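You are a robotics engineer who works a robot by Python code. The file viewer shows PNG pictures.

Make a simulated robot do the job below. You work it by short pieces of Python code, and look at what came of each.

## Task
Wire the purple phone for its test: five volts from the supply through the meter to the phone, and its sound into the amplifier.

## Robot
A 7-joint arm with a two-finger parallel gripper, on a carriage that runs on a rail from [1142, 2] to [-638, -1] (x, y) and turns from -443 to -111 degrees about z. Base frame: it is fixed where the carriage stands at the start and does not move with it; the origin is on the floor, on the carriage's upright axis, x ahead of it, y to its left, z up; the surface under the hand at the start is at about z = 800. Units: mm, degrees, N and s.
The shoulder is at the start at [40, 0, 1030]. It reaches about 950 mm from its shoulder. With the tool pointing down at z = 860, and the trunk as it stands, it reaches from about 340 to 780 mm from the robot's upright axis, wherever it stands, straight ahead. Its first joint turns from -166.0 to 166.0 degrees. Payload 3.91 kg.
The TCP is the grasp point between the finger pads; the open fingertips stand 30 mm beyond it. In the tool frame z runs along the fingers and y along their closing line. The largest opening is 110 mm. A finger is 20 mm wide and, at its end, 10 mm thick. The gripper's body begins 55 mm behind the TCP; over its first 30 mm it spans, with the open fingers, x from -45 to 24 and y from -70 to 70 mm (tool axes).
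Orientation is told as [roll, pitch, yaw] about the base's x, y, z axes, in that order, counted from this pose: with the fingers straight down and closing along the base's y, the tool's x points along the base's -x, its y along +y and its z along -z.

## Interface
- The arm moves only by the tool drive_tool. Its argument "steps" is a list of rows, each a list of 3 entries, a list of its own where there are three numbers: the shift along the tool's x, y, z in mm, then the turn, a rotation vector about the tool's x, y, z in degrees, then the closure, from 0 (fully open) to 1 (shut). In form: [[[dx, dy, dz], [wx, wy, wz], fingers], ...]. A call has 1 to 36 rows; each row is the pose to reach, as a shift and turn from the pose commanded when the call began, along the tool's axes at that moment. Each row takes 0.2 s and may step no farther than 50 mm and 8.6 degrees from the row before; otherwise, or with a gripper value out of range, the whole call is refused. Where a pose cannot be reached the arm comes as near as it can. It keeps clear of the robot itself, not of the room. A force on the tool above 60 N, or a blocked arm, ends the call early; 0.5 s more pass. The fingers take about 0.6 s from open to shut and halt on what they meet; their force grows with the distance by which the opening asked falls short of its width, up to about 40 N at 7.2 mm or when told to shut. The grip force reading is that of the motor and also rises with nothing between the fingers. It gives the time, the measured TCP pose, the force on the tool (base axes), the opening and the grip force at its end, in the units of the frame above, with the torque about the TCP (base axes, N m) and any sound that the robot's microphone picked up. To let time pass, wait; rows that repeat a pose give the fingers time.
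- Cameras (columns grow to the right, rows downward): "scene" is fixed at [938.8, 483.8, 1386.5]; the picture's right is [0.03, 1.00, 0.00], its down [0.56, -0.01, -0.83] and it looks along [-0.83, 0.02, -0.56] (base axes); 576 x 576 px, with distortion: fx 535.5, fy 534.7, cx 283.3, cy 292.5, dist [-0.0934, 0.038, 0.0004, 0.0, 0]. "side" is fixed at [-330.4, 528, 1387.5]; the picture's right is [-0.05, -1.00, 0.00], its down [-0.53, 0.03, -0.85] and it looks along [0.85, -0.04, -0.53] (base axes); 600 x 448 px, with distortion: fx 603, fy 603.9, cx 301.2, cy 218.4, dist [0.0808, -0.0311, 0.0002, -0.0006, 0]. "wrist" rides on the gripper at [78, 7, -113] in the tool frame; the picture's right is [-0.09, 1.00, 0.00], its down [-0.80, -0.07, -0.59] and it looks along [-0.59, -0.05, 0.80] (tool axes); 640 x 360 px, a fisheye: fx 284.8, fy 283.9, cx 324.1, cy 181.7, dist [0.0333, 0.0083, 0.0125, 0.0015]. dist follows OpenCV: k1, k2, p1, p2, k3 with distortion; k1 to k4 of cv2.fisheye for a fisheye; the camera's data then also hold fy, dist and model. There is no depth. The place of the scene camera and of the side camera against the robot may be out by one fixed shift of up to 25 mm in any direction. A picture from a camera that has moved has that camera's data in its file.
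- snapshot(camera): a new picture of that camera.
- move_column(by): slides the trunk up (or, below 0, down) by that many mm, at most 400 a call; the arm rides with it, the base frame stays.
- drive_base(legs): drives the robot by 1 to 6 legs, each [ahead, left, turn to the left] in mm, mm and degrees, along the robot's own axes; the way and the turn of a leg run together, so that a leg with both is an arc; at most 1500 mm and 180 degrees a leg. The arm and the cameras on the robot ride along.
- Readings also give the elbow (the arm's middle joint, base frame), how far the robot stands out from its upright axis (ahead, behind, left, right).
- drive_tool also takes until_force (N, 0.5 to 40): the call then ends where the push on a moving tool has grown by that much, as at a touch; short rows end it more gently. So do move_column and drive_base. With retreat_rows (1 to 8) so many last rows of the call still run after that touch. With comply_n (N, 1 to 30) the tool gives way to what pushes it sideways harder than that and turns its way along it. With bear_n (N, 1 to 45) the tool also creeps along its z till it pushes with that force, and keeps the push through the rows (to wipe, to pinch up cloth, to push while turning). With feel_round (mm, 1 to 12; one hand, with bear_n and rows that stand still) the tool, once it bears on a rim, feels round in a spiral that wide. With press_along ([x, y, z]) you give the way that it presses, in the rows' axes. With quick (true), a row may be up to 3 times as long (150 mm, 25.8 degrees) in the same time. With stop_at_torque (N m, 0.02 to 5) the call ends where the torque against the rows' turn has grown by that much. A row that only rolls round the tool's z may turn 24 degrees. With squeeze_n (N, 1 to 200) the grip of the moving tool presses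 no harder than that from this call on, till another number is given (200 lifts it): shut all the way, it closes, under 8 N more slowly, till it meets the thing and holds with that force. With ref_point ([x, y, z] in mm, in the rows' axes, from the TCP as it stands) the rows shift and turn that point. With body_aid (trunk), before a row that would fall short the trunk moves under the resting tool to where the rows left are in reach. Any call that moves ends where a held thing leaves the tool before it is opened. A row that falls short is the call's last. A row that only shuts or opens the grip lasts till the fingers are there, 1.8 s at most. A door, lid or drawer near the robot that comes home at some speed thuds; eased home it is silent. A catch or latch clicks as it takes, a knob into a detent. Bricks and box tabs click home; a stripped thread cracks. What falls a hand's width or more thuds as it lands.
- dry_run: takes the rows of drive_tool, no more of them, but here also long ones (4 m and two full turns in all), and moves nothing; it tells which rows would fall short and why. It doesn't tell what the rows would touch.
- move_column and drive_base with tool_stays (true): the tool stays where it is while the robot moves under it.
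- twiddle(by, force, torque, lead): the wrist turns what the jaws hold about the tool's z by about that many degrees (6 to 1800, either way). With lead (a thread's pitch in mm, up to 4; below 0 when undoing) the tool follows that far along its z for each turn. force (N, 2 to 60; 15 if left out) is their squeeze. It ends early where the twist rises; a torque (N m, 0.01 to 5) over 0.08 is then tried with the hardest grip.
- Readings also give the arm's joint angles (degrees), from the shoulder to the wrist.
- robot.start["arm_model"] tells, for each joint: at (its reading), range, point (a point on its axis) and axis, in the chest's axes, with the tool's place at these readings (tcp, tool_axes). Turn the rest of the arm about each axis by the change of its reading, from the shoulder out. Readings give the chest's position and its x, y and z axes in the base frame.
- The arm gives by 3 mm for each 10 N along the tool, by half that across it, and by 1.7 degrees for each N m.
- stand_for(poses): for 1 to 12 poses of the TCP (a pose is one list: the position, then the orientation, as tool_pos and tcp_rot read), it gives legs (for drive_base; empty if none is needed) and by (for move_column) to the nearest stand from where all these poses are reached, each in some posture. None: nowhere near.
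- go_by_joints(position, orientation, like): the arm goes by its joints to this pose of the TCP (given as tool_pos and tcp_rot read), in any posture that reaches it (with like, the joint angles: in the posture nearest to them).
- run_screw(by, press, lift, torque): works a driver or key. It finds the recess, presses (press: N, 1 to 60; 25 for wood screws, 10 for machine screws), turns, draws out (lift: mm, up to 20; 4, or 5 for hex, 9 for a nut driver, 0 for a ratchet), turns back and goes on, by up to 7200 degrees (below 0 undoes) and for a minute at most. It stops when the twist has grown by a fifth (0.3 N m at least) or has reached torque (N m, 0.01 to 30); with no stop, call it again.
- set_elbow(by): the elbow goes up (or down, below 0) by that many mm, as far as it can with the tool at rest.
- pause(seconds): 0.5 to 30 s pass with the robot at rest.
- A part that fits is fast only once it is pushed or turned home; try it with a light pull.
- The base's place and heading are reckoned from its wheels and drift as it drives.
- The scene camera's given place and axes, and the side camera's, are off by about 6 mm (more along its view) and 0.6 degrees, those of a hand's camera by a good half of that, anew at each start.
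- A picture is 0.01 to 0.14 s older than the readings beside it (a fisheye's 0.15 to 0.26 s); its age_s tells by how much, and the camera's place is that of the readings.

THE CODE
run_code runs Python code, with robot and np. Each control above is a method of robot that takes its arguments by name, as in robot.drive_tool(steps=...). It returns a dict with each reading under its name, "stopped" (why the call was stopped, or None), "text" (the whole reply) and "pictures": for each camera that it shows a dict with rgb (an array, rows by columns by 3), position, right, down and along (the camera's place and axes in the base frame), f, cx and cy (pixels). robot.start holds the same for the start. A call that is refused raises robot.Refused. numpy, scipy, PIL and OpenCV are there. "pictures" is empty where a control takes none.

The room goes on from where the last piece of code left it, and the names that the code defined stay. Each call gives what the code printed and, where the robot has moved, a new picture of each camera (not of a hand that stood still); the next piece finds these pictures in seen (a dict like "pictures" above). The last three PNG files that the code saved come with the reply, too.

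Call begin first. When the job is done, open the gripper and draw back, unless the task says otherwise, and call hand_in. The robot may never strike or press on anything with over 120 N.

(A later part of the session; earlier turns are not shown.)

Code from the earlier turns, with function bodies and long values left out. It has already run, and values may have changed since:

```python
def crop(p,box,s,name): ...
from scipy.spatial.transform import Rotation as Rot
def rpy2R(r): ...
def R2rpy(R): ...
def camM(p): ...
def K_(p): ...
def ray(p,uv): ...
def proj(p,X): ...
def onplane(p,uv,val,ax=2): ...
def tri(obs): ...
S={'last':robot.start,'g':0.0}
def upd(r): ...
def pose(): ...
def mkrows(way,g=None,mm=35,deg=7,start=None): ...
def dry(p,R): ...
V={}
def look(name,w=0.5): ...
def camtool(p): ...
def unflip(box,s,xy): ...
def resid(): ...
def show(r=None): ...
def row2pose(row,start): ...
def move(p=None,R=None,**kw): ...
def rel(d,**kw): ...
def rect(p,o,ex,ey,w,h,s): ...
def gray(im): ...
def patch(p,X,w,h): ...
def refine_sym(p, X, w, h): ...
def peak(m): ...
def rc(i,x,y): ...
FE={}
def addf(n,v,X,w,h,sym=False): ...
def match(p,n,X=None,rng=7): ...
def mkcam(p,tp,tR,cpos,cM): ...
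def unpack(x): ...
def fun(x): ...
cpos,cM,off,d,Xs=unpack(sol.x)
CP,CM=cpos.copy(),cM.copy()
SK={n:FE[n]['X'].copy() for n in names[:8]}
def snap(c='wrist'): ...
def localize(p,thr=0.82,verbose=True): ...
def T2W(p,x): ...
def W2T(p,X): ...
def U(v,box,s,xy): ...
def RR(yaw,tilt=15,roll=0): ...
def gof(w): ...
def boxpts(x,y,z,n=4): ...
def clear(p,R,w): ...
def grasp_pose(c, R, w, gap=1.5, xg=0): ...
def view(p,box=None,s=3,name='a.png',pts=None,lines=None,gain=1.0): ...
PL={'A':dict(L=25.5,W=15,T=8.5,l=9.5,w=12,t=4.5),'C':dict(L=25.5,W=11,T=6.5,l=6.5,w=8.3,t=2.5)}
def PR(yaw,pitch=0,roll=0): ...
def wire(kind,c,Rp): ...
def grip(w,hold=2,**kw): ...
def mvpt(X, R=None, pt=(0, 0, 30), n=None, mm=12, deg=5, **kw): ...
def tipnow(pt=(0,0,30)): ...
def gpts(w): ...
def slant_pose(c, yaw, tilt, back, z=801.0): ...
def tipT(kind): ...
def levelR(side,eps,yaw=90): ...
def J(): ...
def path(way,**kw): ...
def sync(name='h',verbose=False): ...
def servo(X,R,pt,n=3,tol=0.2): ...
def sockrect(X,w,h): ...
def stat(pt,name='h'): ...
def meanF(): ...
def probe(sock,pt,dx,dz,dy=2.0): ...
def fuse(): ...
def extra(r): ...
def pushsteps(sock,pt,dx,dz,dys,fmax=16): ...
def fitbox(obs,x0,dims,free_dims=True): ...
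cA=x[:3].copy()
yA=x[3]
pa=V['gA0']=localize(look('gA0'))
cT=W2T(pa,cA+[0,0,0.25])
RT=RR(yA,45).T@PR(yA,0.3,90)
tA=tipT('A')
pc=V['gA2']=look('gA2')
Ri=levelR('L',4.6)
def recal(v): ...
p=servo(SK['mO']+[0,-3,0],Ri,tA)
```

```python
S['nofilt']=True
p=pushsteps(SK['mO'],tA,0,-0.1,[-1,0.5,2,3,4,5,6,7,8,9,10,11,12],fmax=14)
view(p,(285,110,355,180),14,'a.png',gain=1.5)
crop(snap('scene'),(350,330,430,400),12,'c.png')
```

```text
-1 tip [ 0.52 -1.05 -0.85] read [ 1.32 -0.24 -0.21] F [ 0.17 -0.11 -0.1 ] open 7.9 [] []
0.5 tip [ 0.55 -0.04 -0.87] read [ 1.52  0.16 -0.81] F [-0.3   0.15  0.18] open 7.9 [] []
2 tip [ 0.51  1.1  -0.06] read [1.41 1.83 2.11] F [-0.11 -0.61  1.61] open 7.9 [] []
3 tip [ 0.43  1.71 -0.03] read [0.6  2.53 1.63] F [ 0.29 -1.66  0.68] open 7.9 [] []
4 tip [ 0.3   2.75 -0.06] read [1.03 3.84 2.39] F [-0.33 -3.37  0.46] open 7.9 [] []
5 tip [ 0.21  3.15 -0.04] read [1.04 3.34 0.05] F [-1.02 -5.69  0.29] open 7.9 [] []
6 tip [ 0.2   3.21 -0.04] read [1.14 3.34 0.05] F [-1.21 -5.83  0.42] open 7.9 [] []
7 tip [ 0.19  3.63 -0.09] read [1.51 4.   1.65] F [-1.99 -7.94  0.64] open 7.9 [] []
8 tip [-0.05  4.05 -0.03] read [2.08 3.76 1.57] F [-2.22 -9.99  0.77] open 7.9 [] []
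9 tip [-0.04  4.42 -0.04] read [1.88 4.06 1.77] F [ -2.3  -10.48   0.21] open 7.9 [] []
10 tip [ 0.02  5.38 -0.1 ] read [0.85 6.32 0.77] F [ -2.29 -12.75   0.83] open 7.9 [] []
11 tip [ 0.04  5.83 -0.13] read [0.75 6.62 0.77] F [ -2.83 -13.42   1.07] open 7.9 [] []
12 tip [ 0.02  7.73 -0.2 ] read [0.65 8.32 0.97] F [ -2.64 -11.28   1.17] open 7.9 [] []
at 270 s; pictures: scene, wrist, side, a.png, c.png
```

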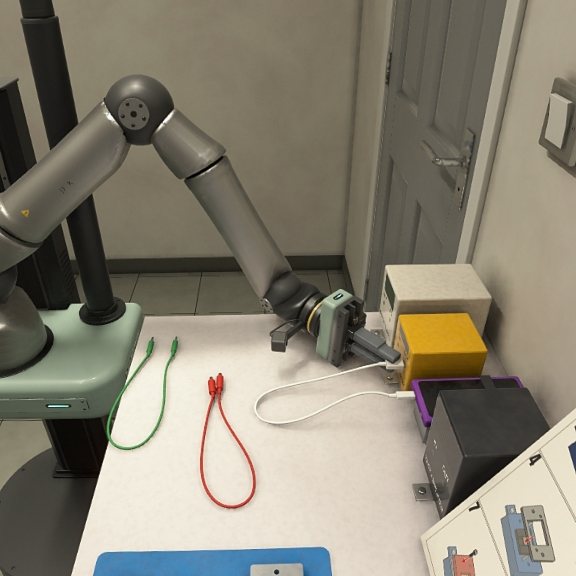

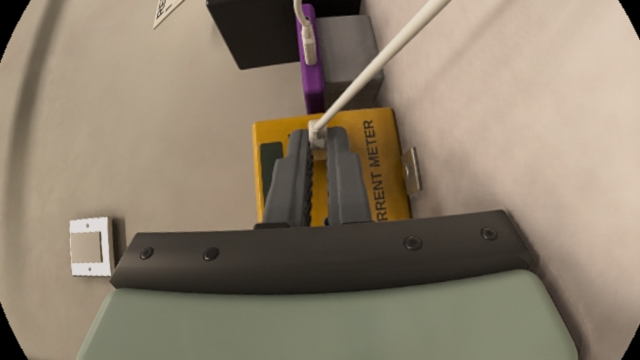

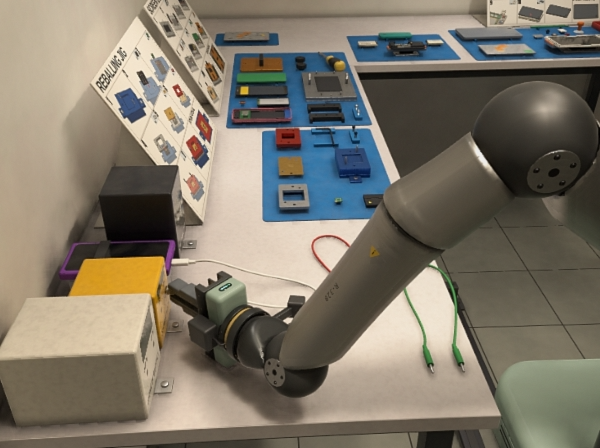

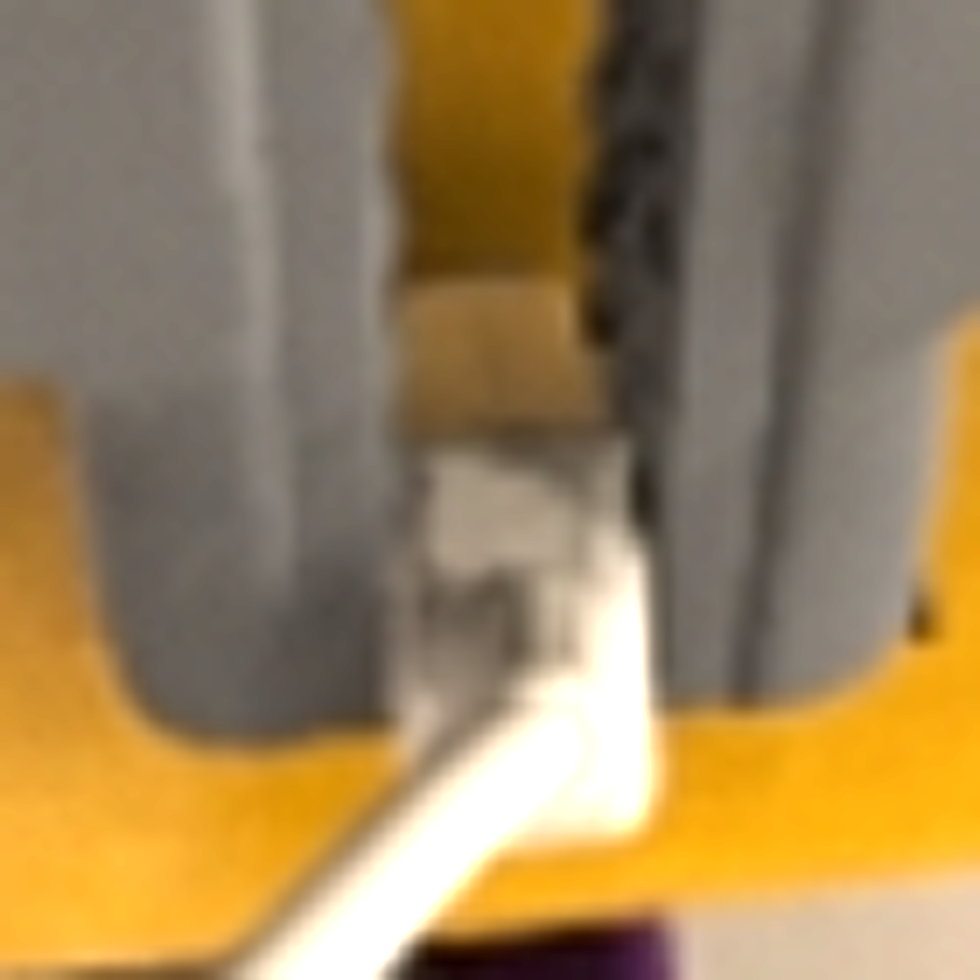

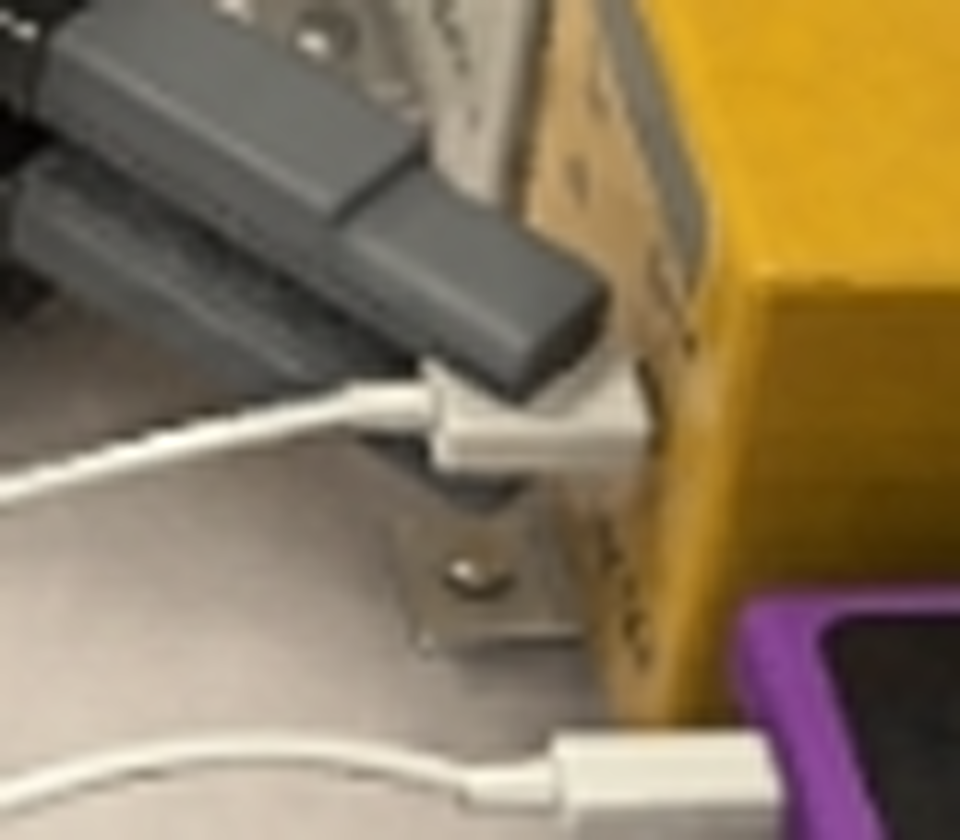

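```python
p=pushsteps(SK['mO'],tA,-0.3,-0.1,[13,14,15,16,17,18],fmax=19)
crop(snap('scene'),(350,330,430,400),12,'c.png')
```

```text
13 tip [ 0.01  8.7  -0.22] read [1.15 9.22 0.67] F [ -2.69 -11.55   0.74] open 7.9 ['heard: snap'] []
14 tip [ 0.01  9.55 -0.25] read [1.05 9.72 1.17] F [ -2.42 -11.58   0.62] open 7.9 [] []
15 tip [ 0.01  9.62 -0.25] read [1.05 9.82 1.15] F [ -2.97 -13.78   0.5 ] open 7.9 [] []
16 tip [ 0.02  9.68 -0.25] read [1.02 9.88 1.15] F [ -2.8  -16.66   0.77] open 7.9 [] []
17 tip [ 0.05  9.8  -0.3 ] read [1.09 9.84 0.99] F [ -3.36 -19.22   0.97] open 7.9 [] []
at 275 s; pictures: scene, wrist, side, c.png
```

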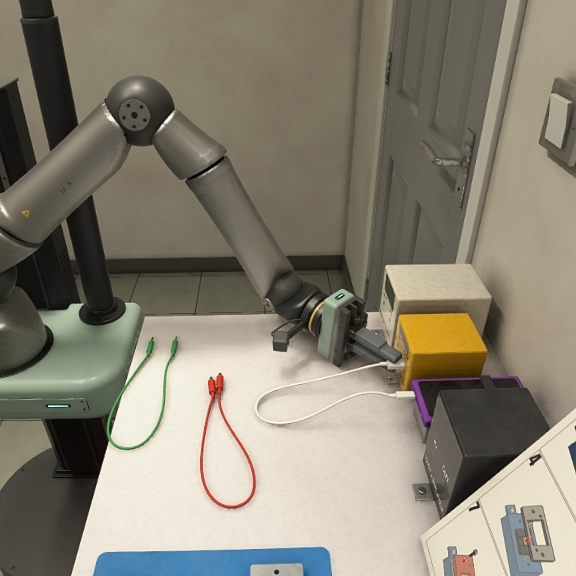

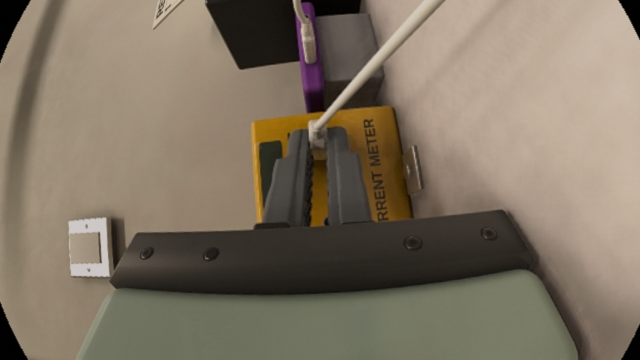

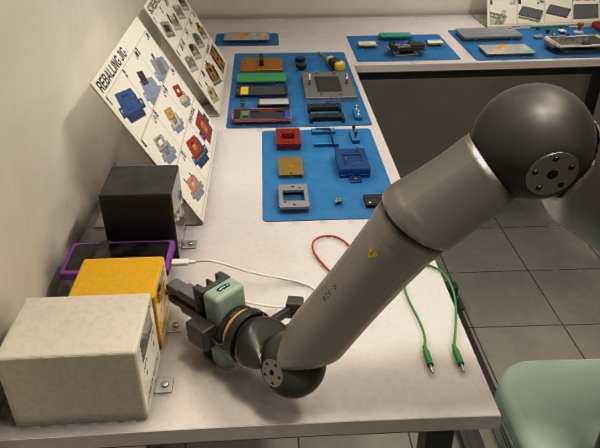

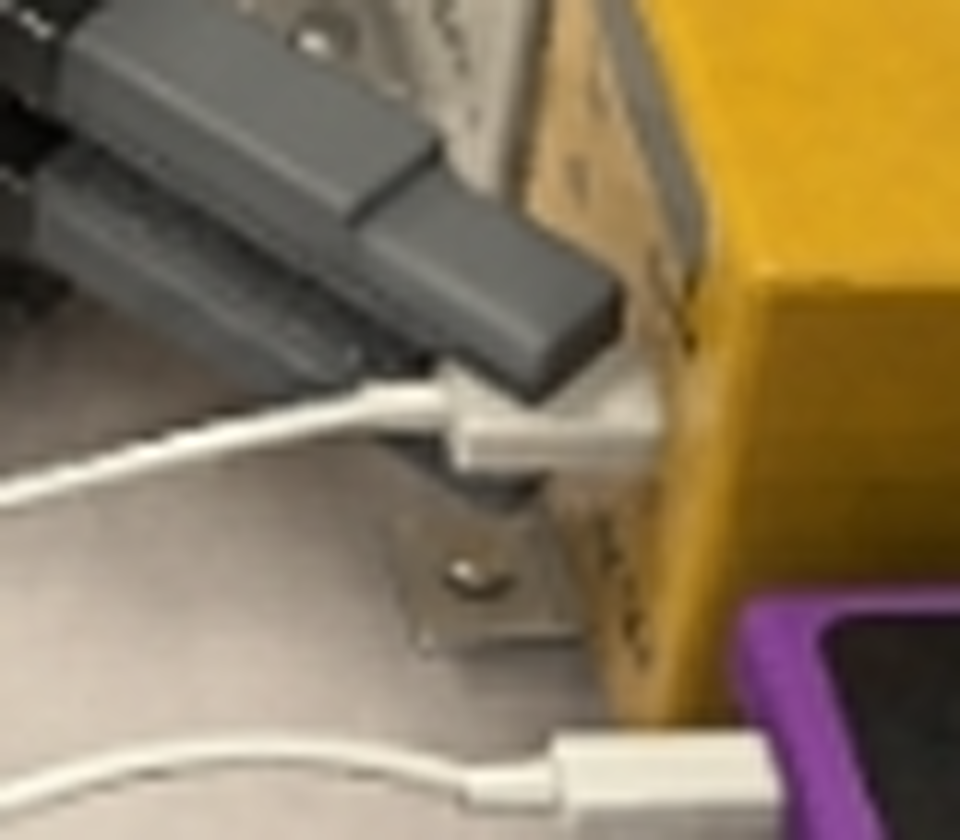

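```python
p=pushsteps(SK['mO'],tA,-0.3,-0.1,[12,9.5,8.3,11.5,9.8],fmax=30)
grip(20); S['nofilt']=False
z=S['cmd'][1][:,2]
rel(-z*35+[0,0,1.5],mm=5,quiet=True)
rel([-10,-10,70],quiet=True,mm=15)
mvpt([310,600,930],RR(95,28,-60),quiet=True,mm=25); J()
mvpt([310,570,930],RR(110,8,-25),quiet=True,mm=25); J()
mvpt([330,480,900],RR(150,0,0),g=gof(70),quiet=True,mm=25); J()
mvpt([345,392,845],RR(180,0,0),quiet=True,mm=25); J()
p=look('R1'); bR=(240,20,400,160); view(p,bR,7,'a.png')
```

```text
12 tip [-0.02  9.71 -0.27] read [1.04 9.84 1.15] F [-1.63 -5.55 -0.87] open 7.9 [] []
9.5 tip [-0.01  9.74 -0.26] read [1.04 9.83 1.17] F [ 0.18 -0.8  -2.94] open 7.9 [] []
8.3 tip [-0.08  9.69 -0.26] read [0.93 9.76 1.05] F [ 0.7   4.97 -1.77] open 7.9 [] []
11.5 tip [-0.05  9.59 -0.23] read [0.96 9.78 1.19] F [-3.03 -4.87 -2.05] open 7.9 [] []
9.8 tip [-0.07  9.66 -0.24] read [0.93 9.85 1.15] F [-2.55 -0.18 -3.31] open 7.9 [] []
t 283.8 pos [328.4, 639.2, 853.2] rot [-85.7, 0.2, 134.8] F [-0.8, 0.3, -0.4] M [-0.03, 0.0, 0.03] open 20.0 ff 0.1 stop None res [ 1.22  0.05  1.23 -0.14 -0.08  0.  ]
   > mean force: [-0.31, 0.01, -0.35]
J [-96.6, 23.8, -1.2, 109.0, -88.6, 50.0, 50.4] elbow [164.6, 186.7, 1253.6]
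J [-74.8, 20.6, 13.5, 95.4, -31.7, 50.7, -7.5] elbow [220.9, 165.1, 1263.5]
J [-52.9, 21.4, 26.2, 97.4, -10.5, 63.7, -67.6] elbow [277.3, 149.3, 1259.0]
J [-40.6, 14.7, 31.2, 117.3, -9.8, 50.2, -102.7] elbow [272.8, 96.8, 1279.6]
at 296 s; pictures: scene, wrist, side, a.png
```

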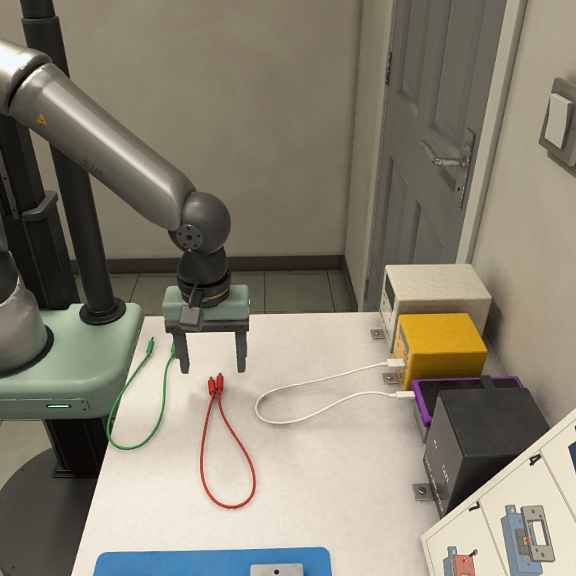

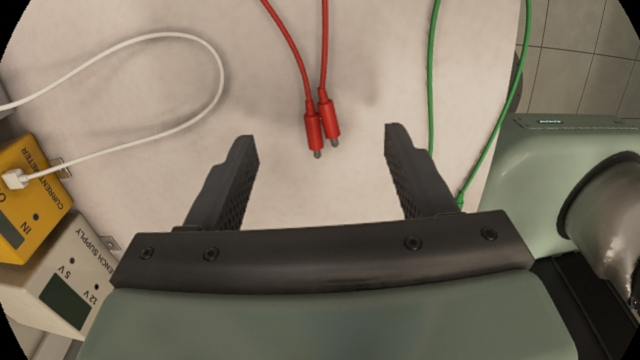

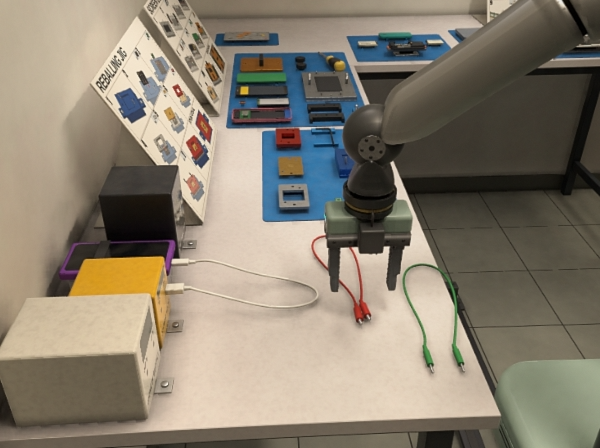

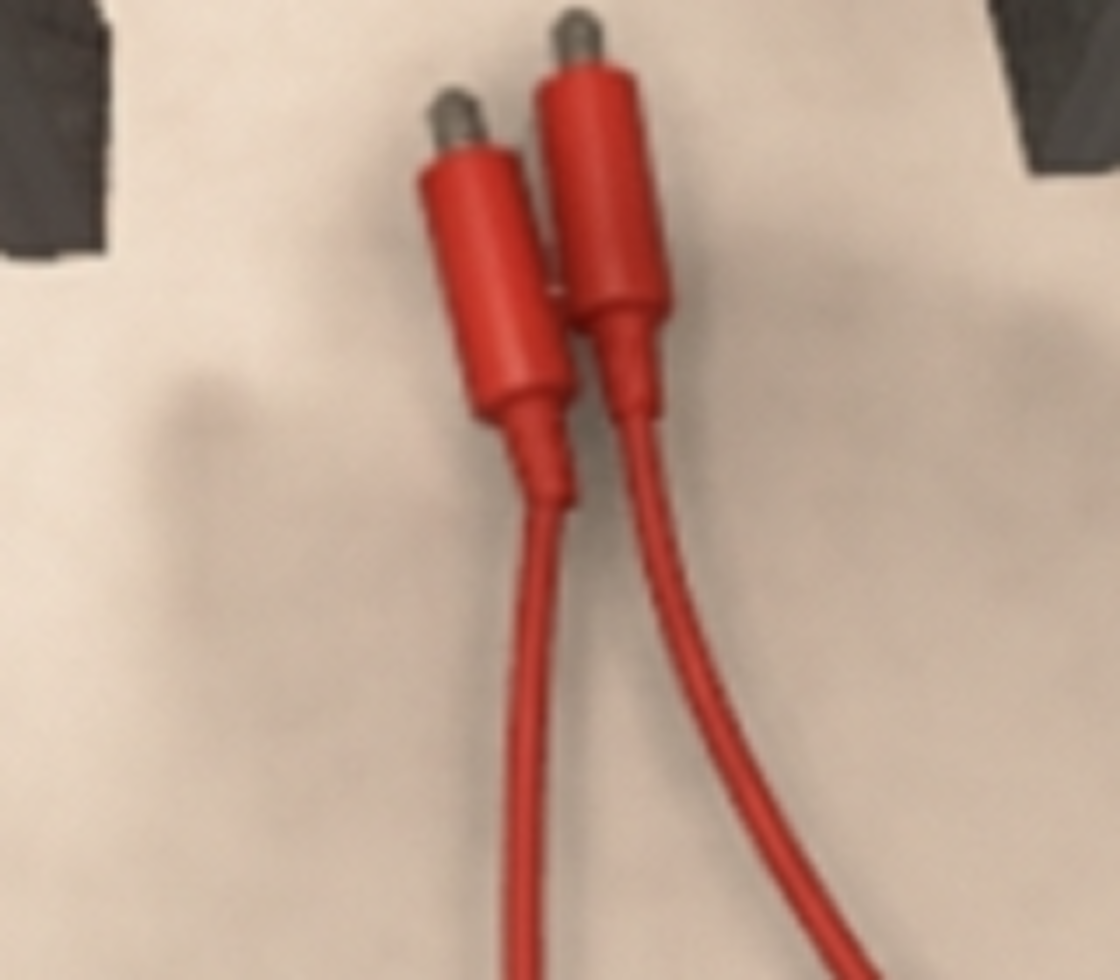

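```python
p=V['R1']
for n,xy,z in [('r1 front',(470,162),810),('r1 rear',(525,392),810),('r2 front',(586,75),810),('r2 rear',(620,305),810),('r1 rel',(548,500),805),('r2 rel',(636,410),805),('r1 leg',(527,700),802),('r1 leg',(523,975),801.5),('r2 leg',(705,700),802),('r2 leg',(860,975),801.5)]:
    print(n,onplane(p,unflip(bR,7,xy),z))
print(onplane(p,[(325,2),(264,2),(272,12),(283,30)],801.5))
```

```text
r1 front [331.9  384.44 810.  ]
r1 rear [356.25 387.68 810.  ]
r2 front [323.13 396.68 810.  ]
r2 rear [348.34 397.28 810.  ]
r1 rel [365.23 388.98 805.  ]
r2 rel [357.13 398.   805.  ]
r1 leg [383.23 385.46 802.  ]
r1 leg [407.92 382.94 801.5 ]
r2 leg [384.82 401.29 802.  ]
r2 leg [411.22 411.69 801.5 ]
[[419.02 381.85 801.5 ]
 [423.48 417.69 801.5 ]
 [416.66 413.78 801.5 ]
 [404.64 408.67 801.5 ]]
at 296 s; pictures: none, as the robot has not moved
```

```python
mvpt([426,397.5,835],RR(183,0,0),g=gof(1),quiet=True,mm=20,hold=3)
mvpt([426,397.5,806],quiet=True,mm=6); p=look('h'); view(p,(240,60,400,200),5,'a.png')
r=mvpt([426,397.5,800.9],mm=1,until_force=2.5)
for w in (8,16,24): grip(w,hold=1,quiet=True)
mvpt(tipnow()+[-42,-4,0],mm=4); 
p=look('h'); view(p,(240,60,400,200),5,'b.png')
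rel([0,0,40],quiet=True,mm=10)
mvpt([345,392,845],RR(180,0,0),g=gof(80),quiet=True,mm=25)
p=look('R1'); view(p,bR,7,'c.png')
```

```text
t 301.4 pos [425.8, 396.7, 831.7] rot [-0.1, -0.2, -177.3] F [0.1, -0.2, 0.5] M [-0.01, 0.02, 0.0] open 0.0 ff 0.9 stop None res [-0.24 -0.79  0.8   0.07  0.13 -0.23]
t 306.4 pos [385.0, 393.0, 831.8] rot [-0.1, -0.2, -177.3] F [-0.1, 1.1, -0.3] M [0.01, -0.03, 0.02] open 24.0 ff 0.0 stop None res [ 1.06 -0.16  0.57  0.04  0.08 -0.13]
at 310 s; pictures: scene, wrist, side, a.png, b.png, c.png
```

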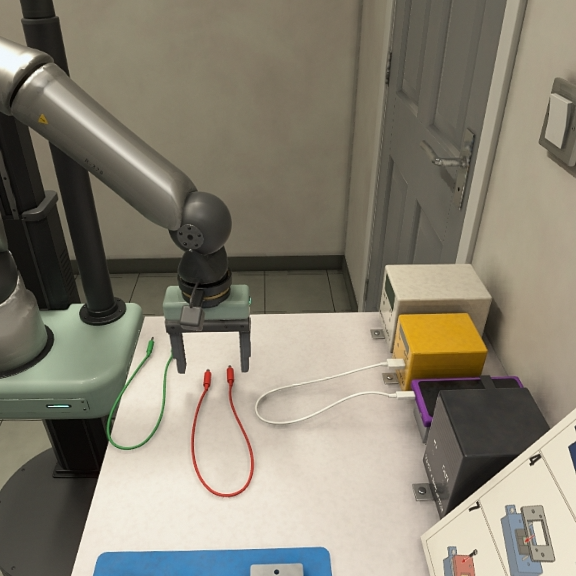

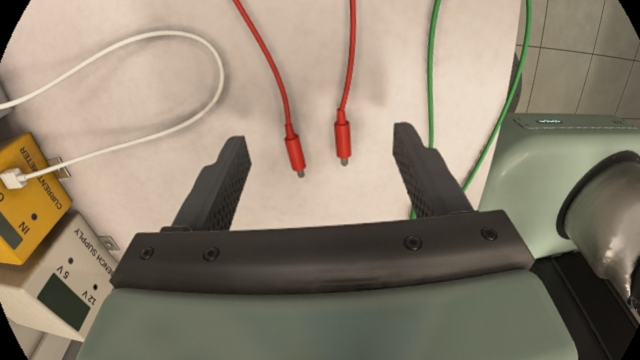

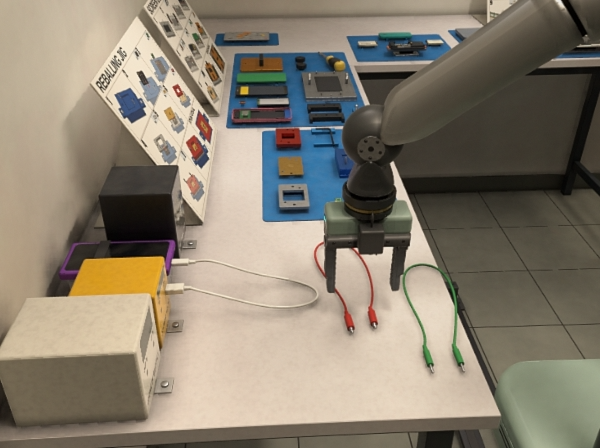

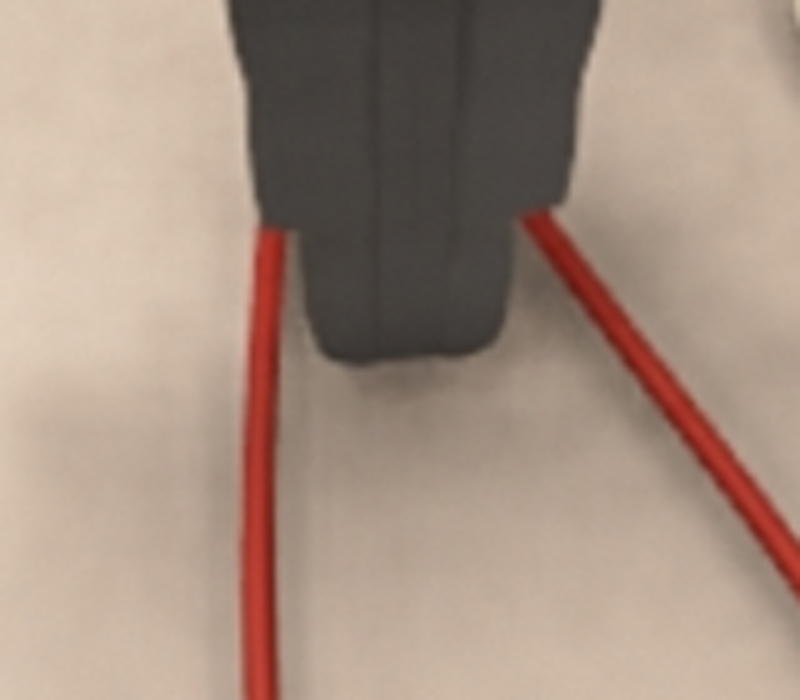

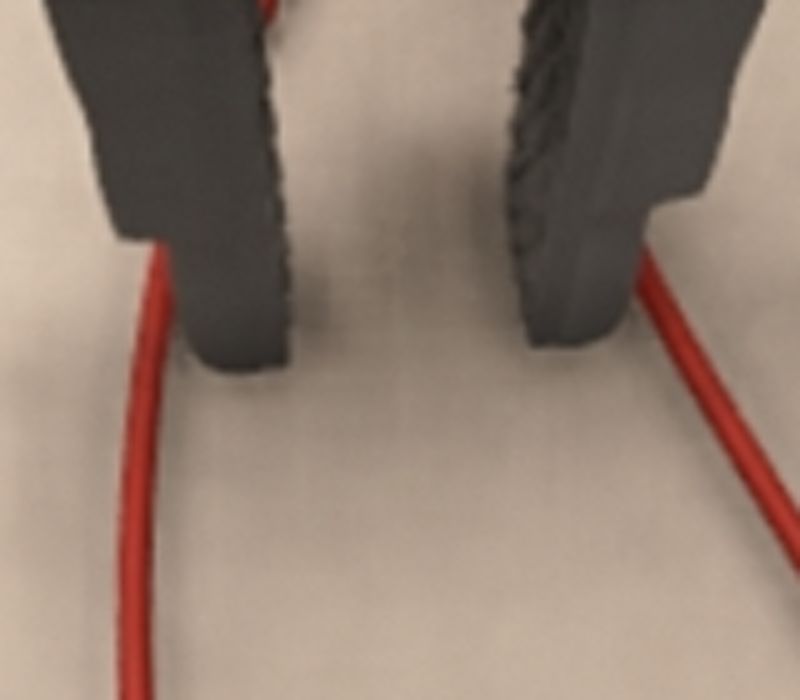

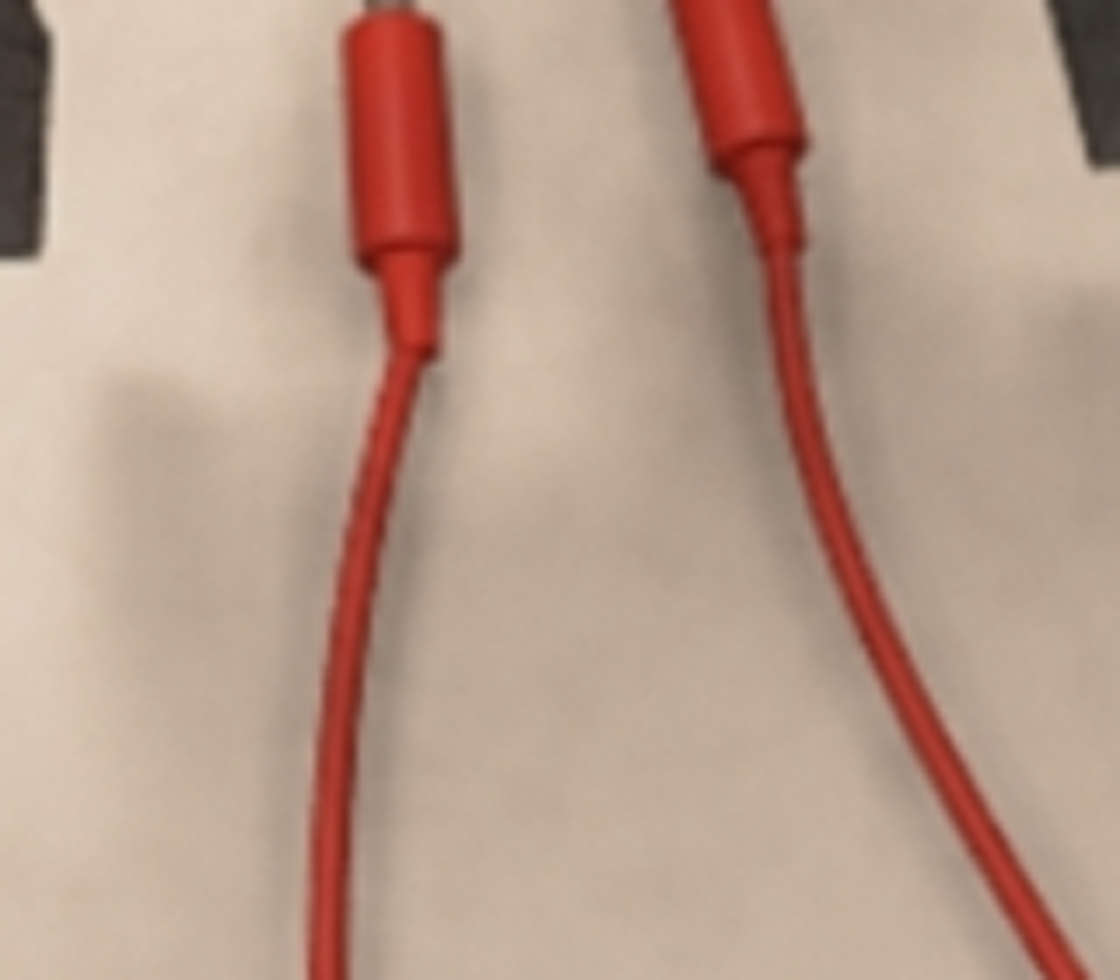

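```python
bR=(240,60,400,200); view(V['R1'],bR,7,'a.png')
mvpt([318,412,838],RR(100,20,0),quiet=True,mm=25); J()
p=V['R2']=localize(look('R2')); bR2=(240,40,400,180); view(p,bR2,7,'b.png')
```

```text
J [-43.9, 7.9, 24.5, 129.0, 15.1, 27.6, -44.5] elbow [237.3, 69.8, 1293.6]
few []
at 314 s; pictures: scene, wrist, side, a.png, b.png
```

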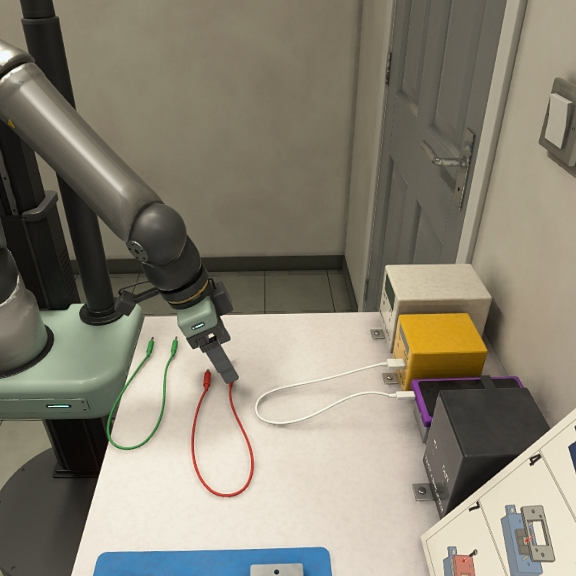

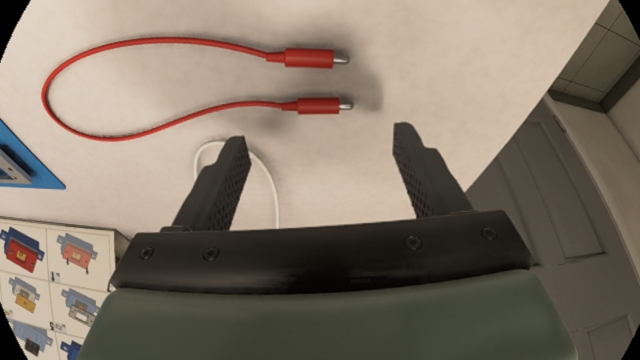

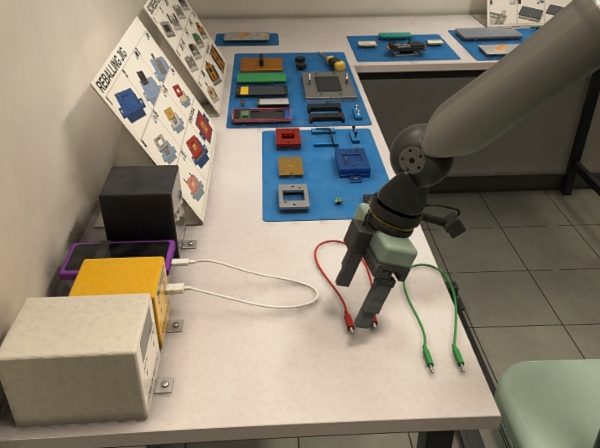

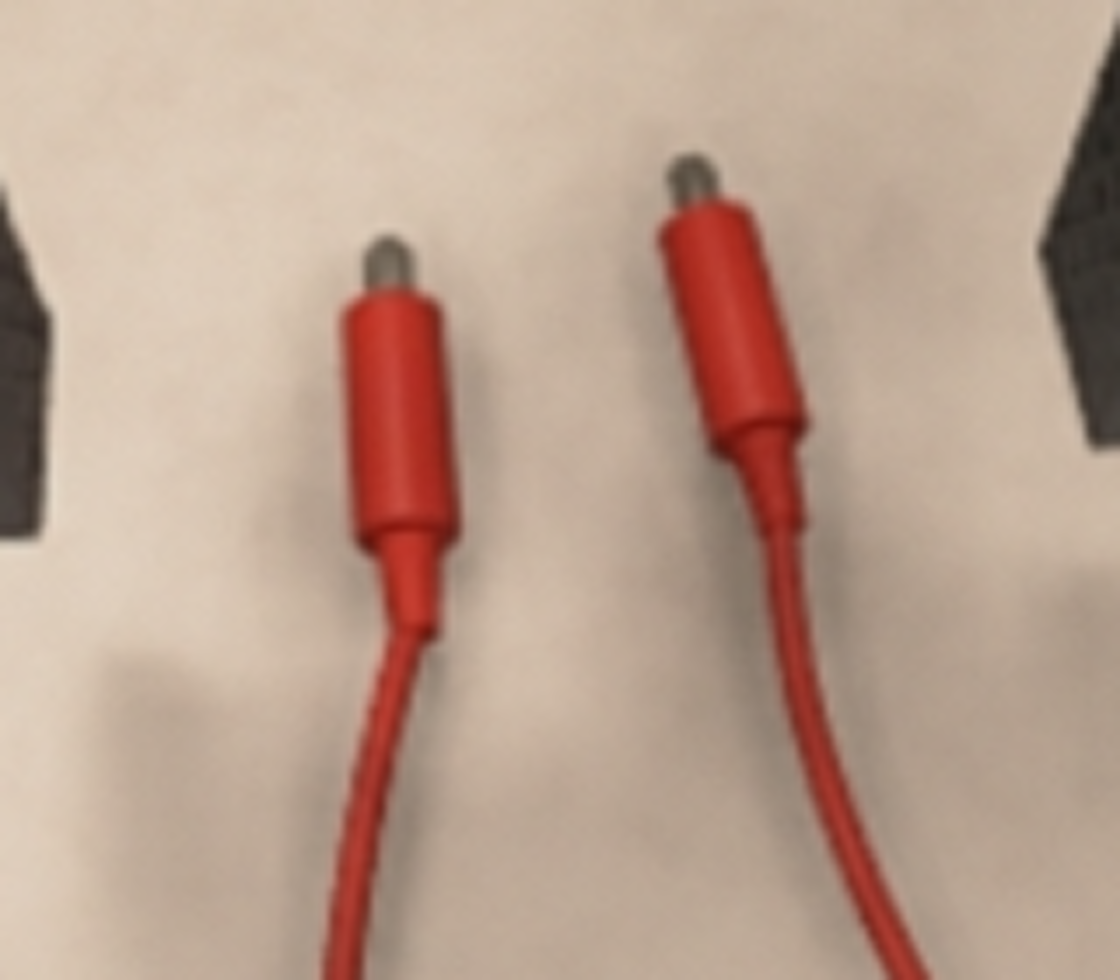

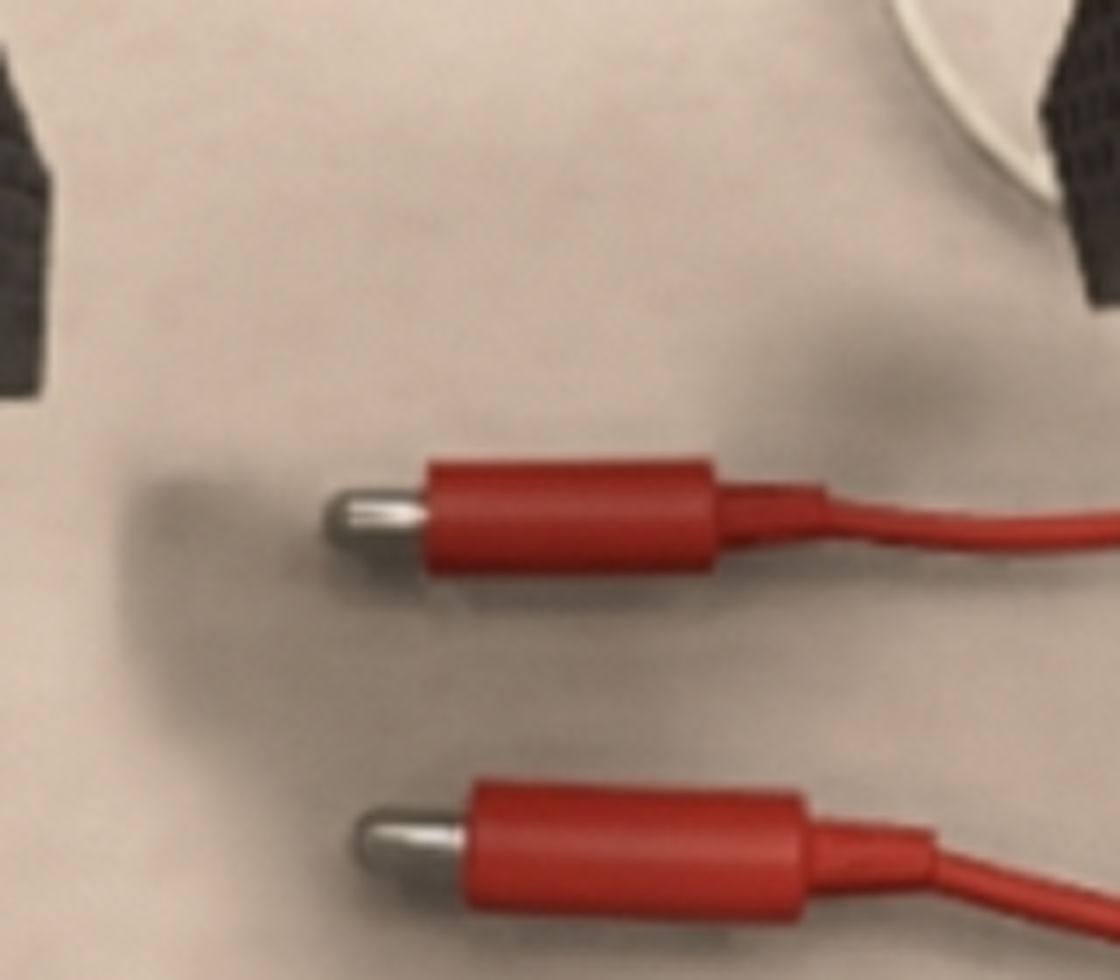

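```python
def cyl(v1,b1,f1,r1,v2,b2,f2,r2,s=7):
    F,e1=tri([U(v1,b1,s,f1),U(v2,b2,s,f2)]); Rr,e2=tri([U(v1,b1,s,r1),U(v2,b2,s,r2)])
    d=F-Rr; yaw=np.degrees(np.arctan2(d[1],d[0]))%360; pit=np.degrees(np.arcsin(d[2]/np.linalg.norm(d)))
    print('c',(F+Rr)/2,'L',np.linalg.norm(d),'yaw',yaw,'pitch',pit,e1,e2); return (F+Rr)/2,yaw
c2,y2=cyl('R1',bR,(707,226),(761,434),'R2',bR2,(426,519),(717,516))
c1,y1=cyl('R1',bR,(392,314),(408,541),'R2',bR2,(468,843),(806,857))
PL['R']=dict(L=26,W=10.3,T=10.3,l=9.3,w=5.5,t=5.5,round=True)
for v,b,n in(('R1',bR,'a.png'),('R2',bR2,'b.png')): view(V[v],b,7,n,lines=wire('R',c1,PR(y1))+wire('R',c2,PR(y2)))
```

```text
c [317.92 412.89 804.67] L 26.032868137758694 yaw 184.01232267889722 pitch -0.7265815671903858 [0.05 0.05] [0.36 0.4 ]
c [325.91 377.98 804.51] L 26.238176028015147 yaw 180.4609154857882 pitch -0.031389093108878385 [0.19 0.26] [0.12 0.15]
at 314 s; pictures: a.png, b.png
```

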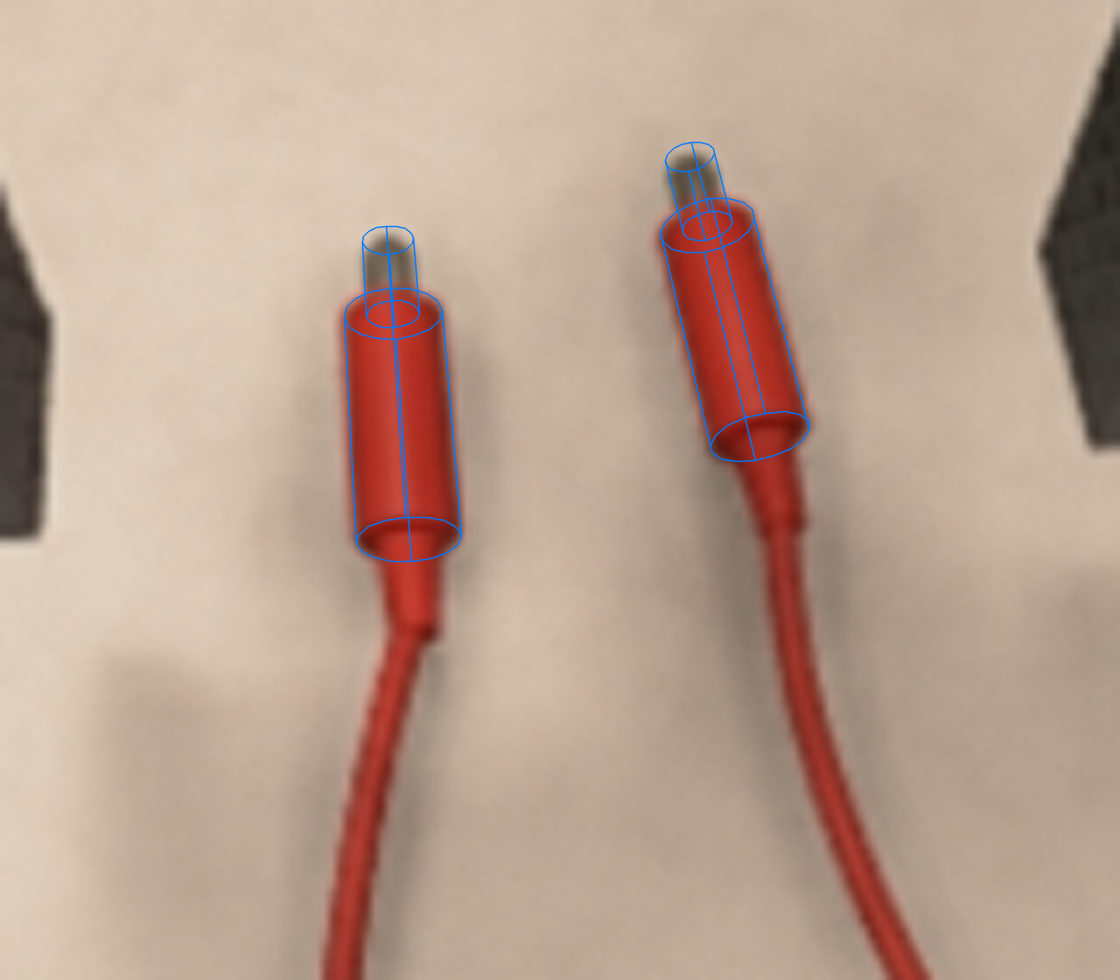

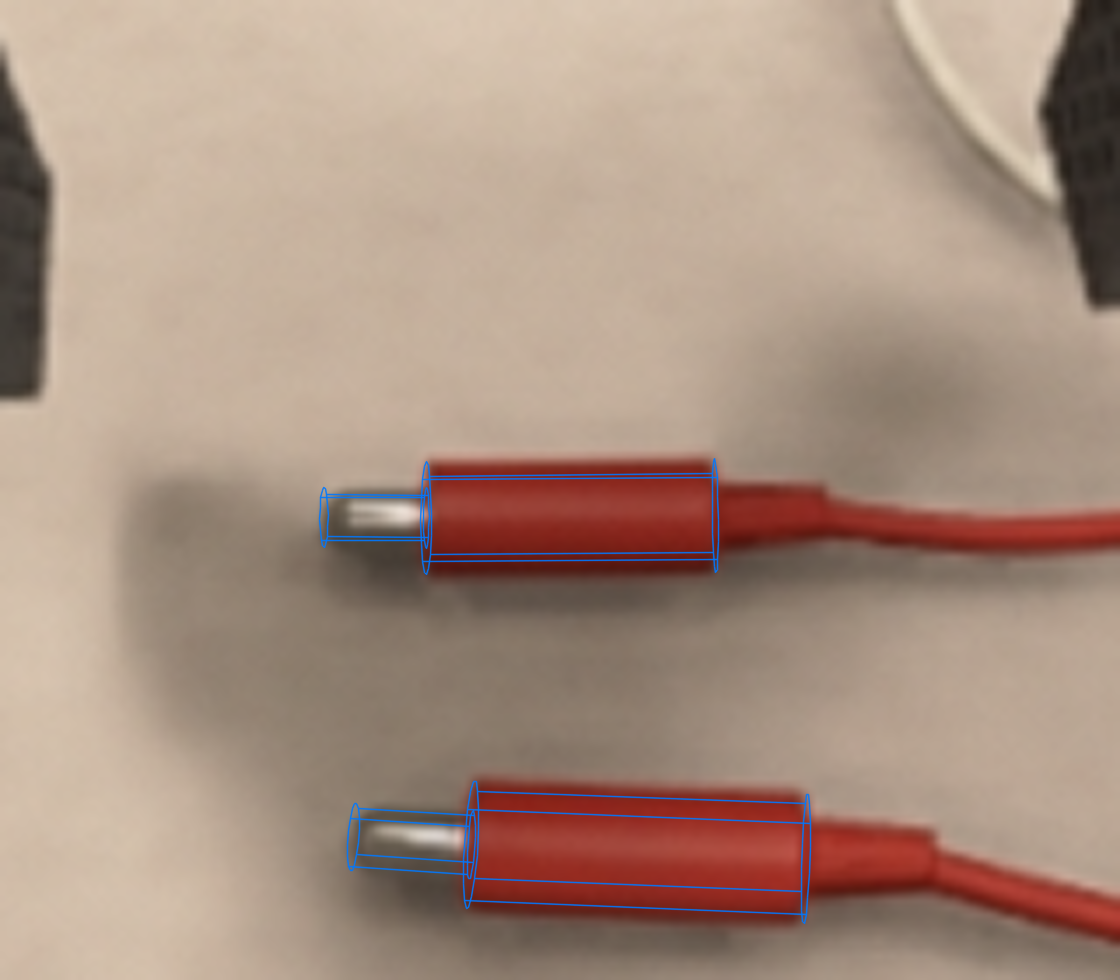

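```python
def pick(kind,c,yaw,tilt=10,back=12,w=20,z=800.6,sq=35):
    pg,R=slant_pose(c,yaw,tilt,back,z); print(pg,clear(pg,R,w))
    move(pg+[0,0,30],R,g=gof(w),quiet=True,hold=1); 
    move(pg+[0,0,6],R,mm=6,quiet=True)
    r=move(pg,R,mm=1,until_force=3); pa=V['g0']=look('g0'); J()
    view(pa,(280,100,370,190),10,'a.png',lines=wire(kind,c,PR(yaw)),gain=1.1)
    return pa
def lift(kind,pa,c,yaw,tilt=10,sq=35,h=25):
    global cT,RT
    grip(0,squeeze_n=sq)
    cT=W2T(pa,c); cT[1]=-0.3; RT=RR(yaw,tilt).T@PR(yaw); print(cT)
    rel([0,0,h],mm=6,quiet=True); pc=V['g2']=look('g2')
    view(pc,(280,100,370,190),10,'b.png',gain=1.2)
    view(pc,(280,100,370,190),10,'c.png',lines=wire(kind,T2W(pc,cT),pc['tR']@RT),gain=1.2)
pa=pick('R',c2,y2)
lift('R',pa,c2,y2)
```

```text
[325.26 413.41 831.88] {'f_table': 0.6, 'f_met': 228.3, 'b_table': 81.9, 'b_met': 195.2}
t 319.7 pos [325.1, 413.8, 830.7] rot [-0.1, -10.1, -175.7] F [0.3, -0.9, -0.8] M [0.02, 0.0, -0.03] open 20.3 ff 0.0 stop None res [-0.16  0.39 -1.18  0.09  0.11  0.27]
J [-40.0, 23.9, 33.0, 114.6, -4.6, 49.1, -110.0] elbow [312.5, 132.4, 1255.3]
t 321.3 pos [325.1, 413.8, 830.6] rot [-0.1, -10.1, -175.7] F [0.3, -0.2, 0.8] M [0.03, 0.0, -0.01] open 9.9 ff 31.7 stop None res [-0.14  0.34 -1.13  0.08  0.09  0.24]
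   > mean force: [-0.07, 0.17, -0.07]
[-2.53 -0.3  27.59]
at 323 s; pictures: scene, wrist, side, a.png, b.png, c.png
```

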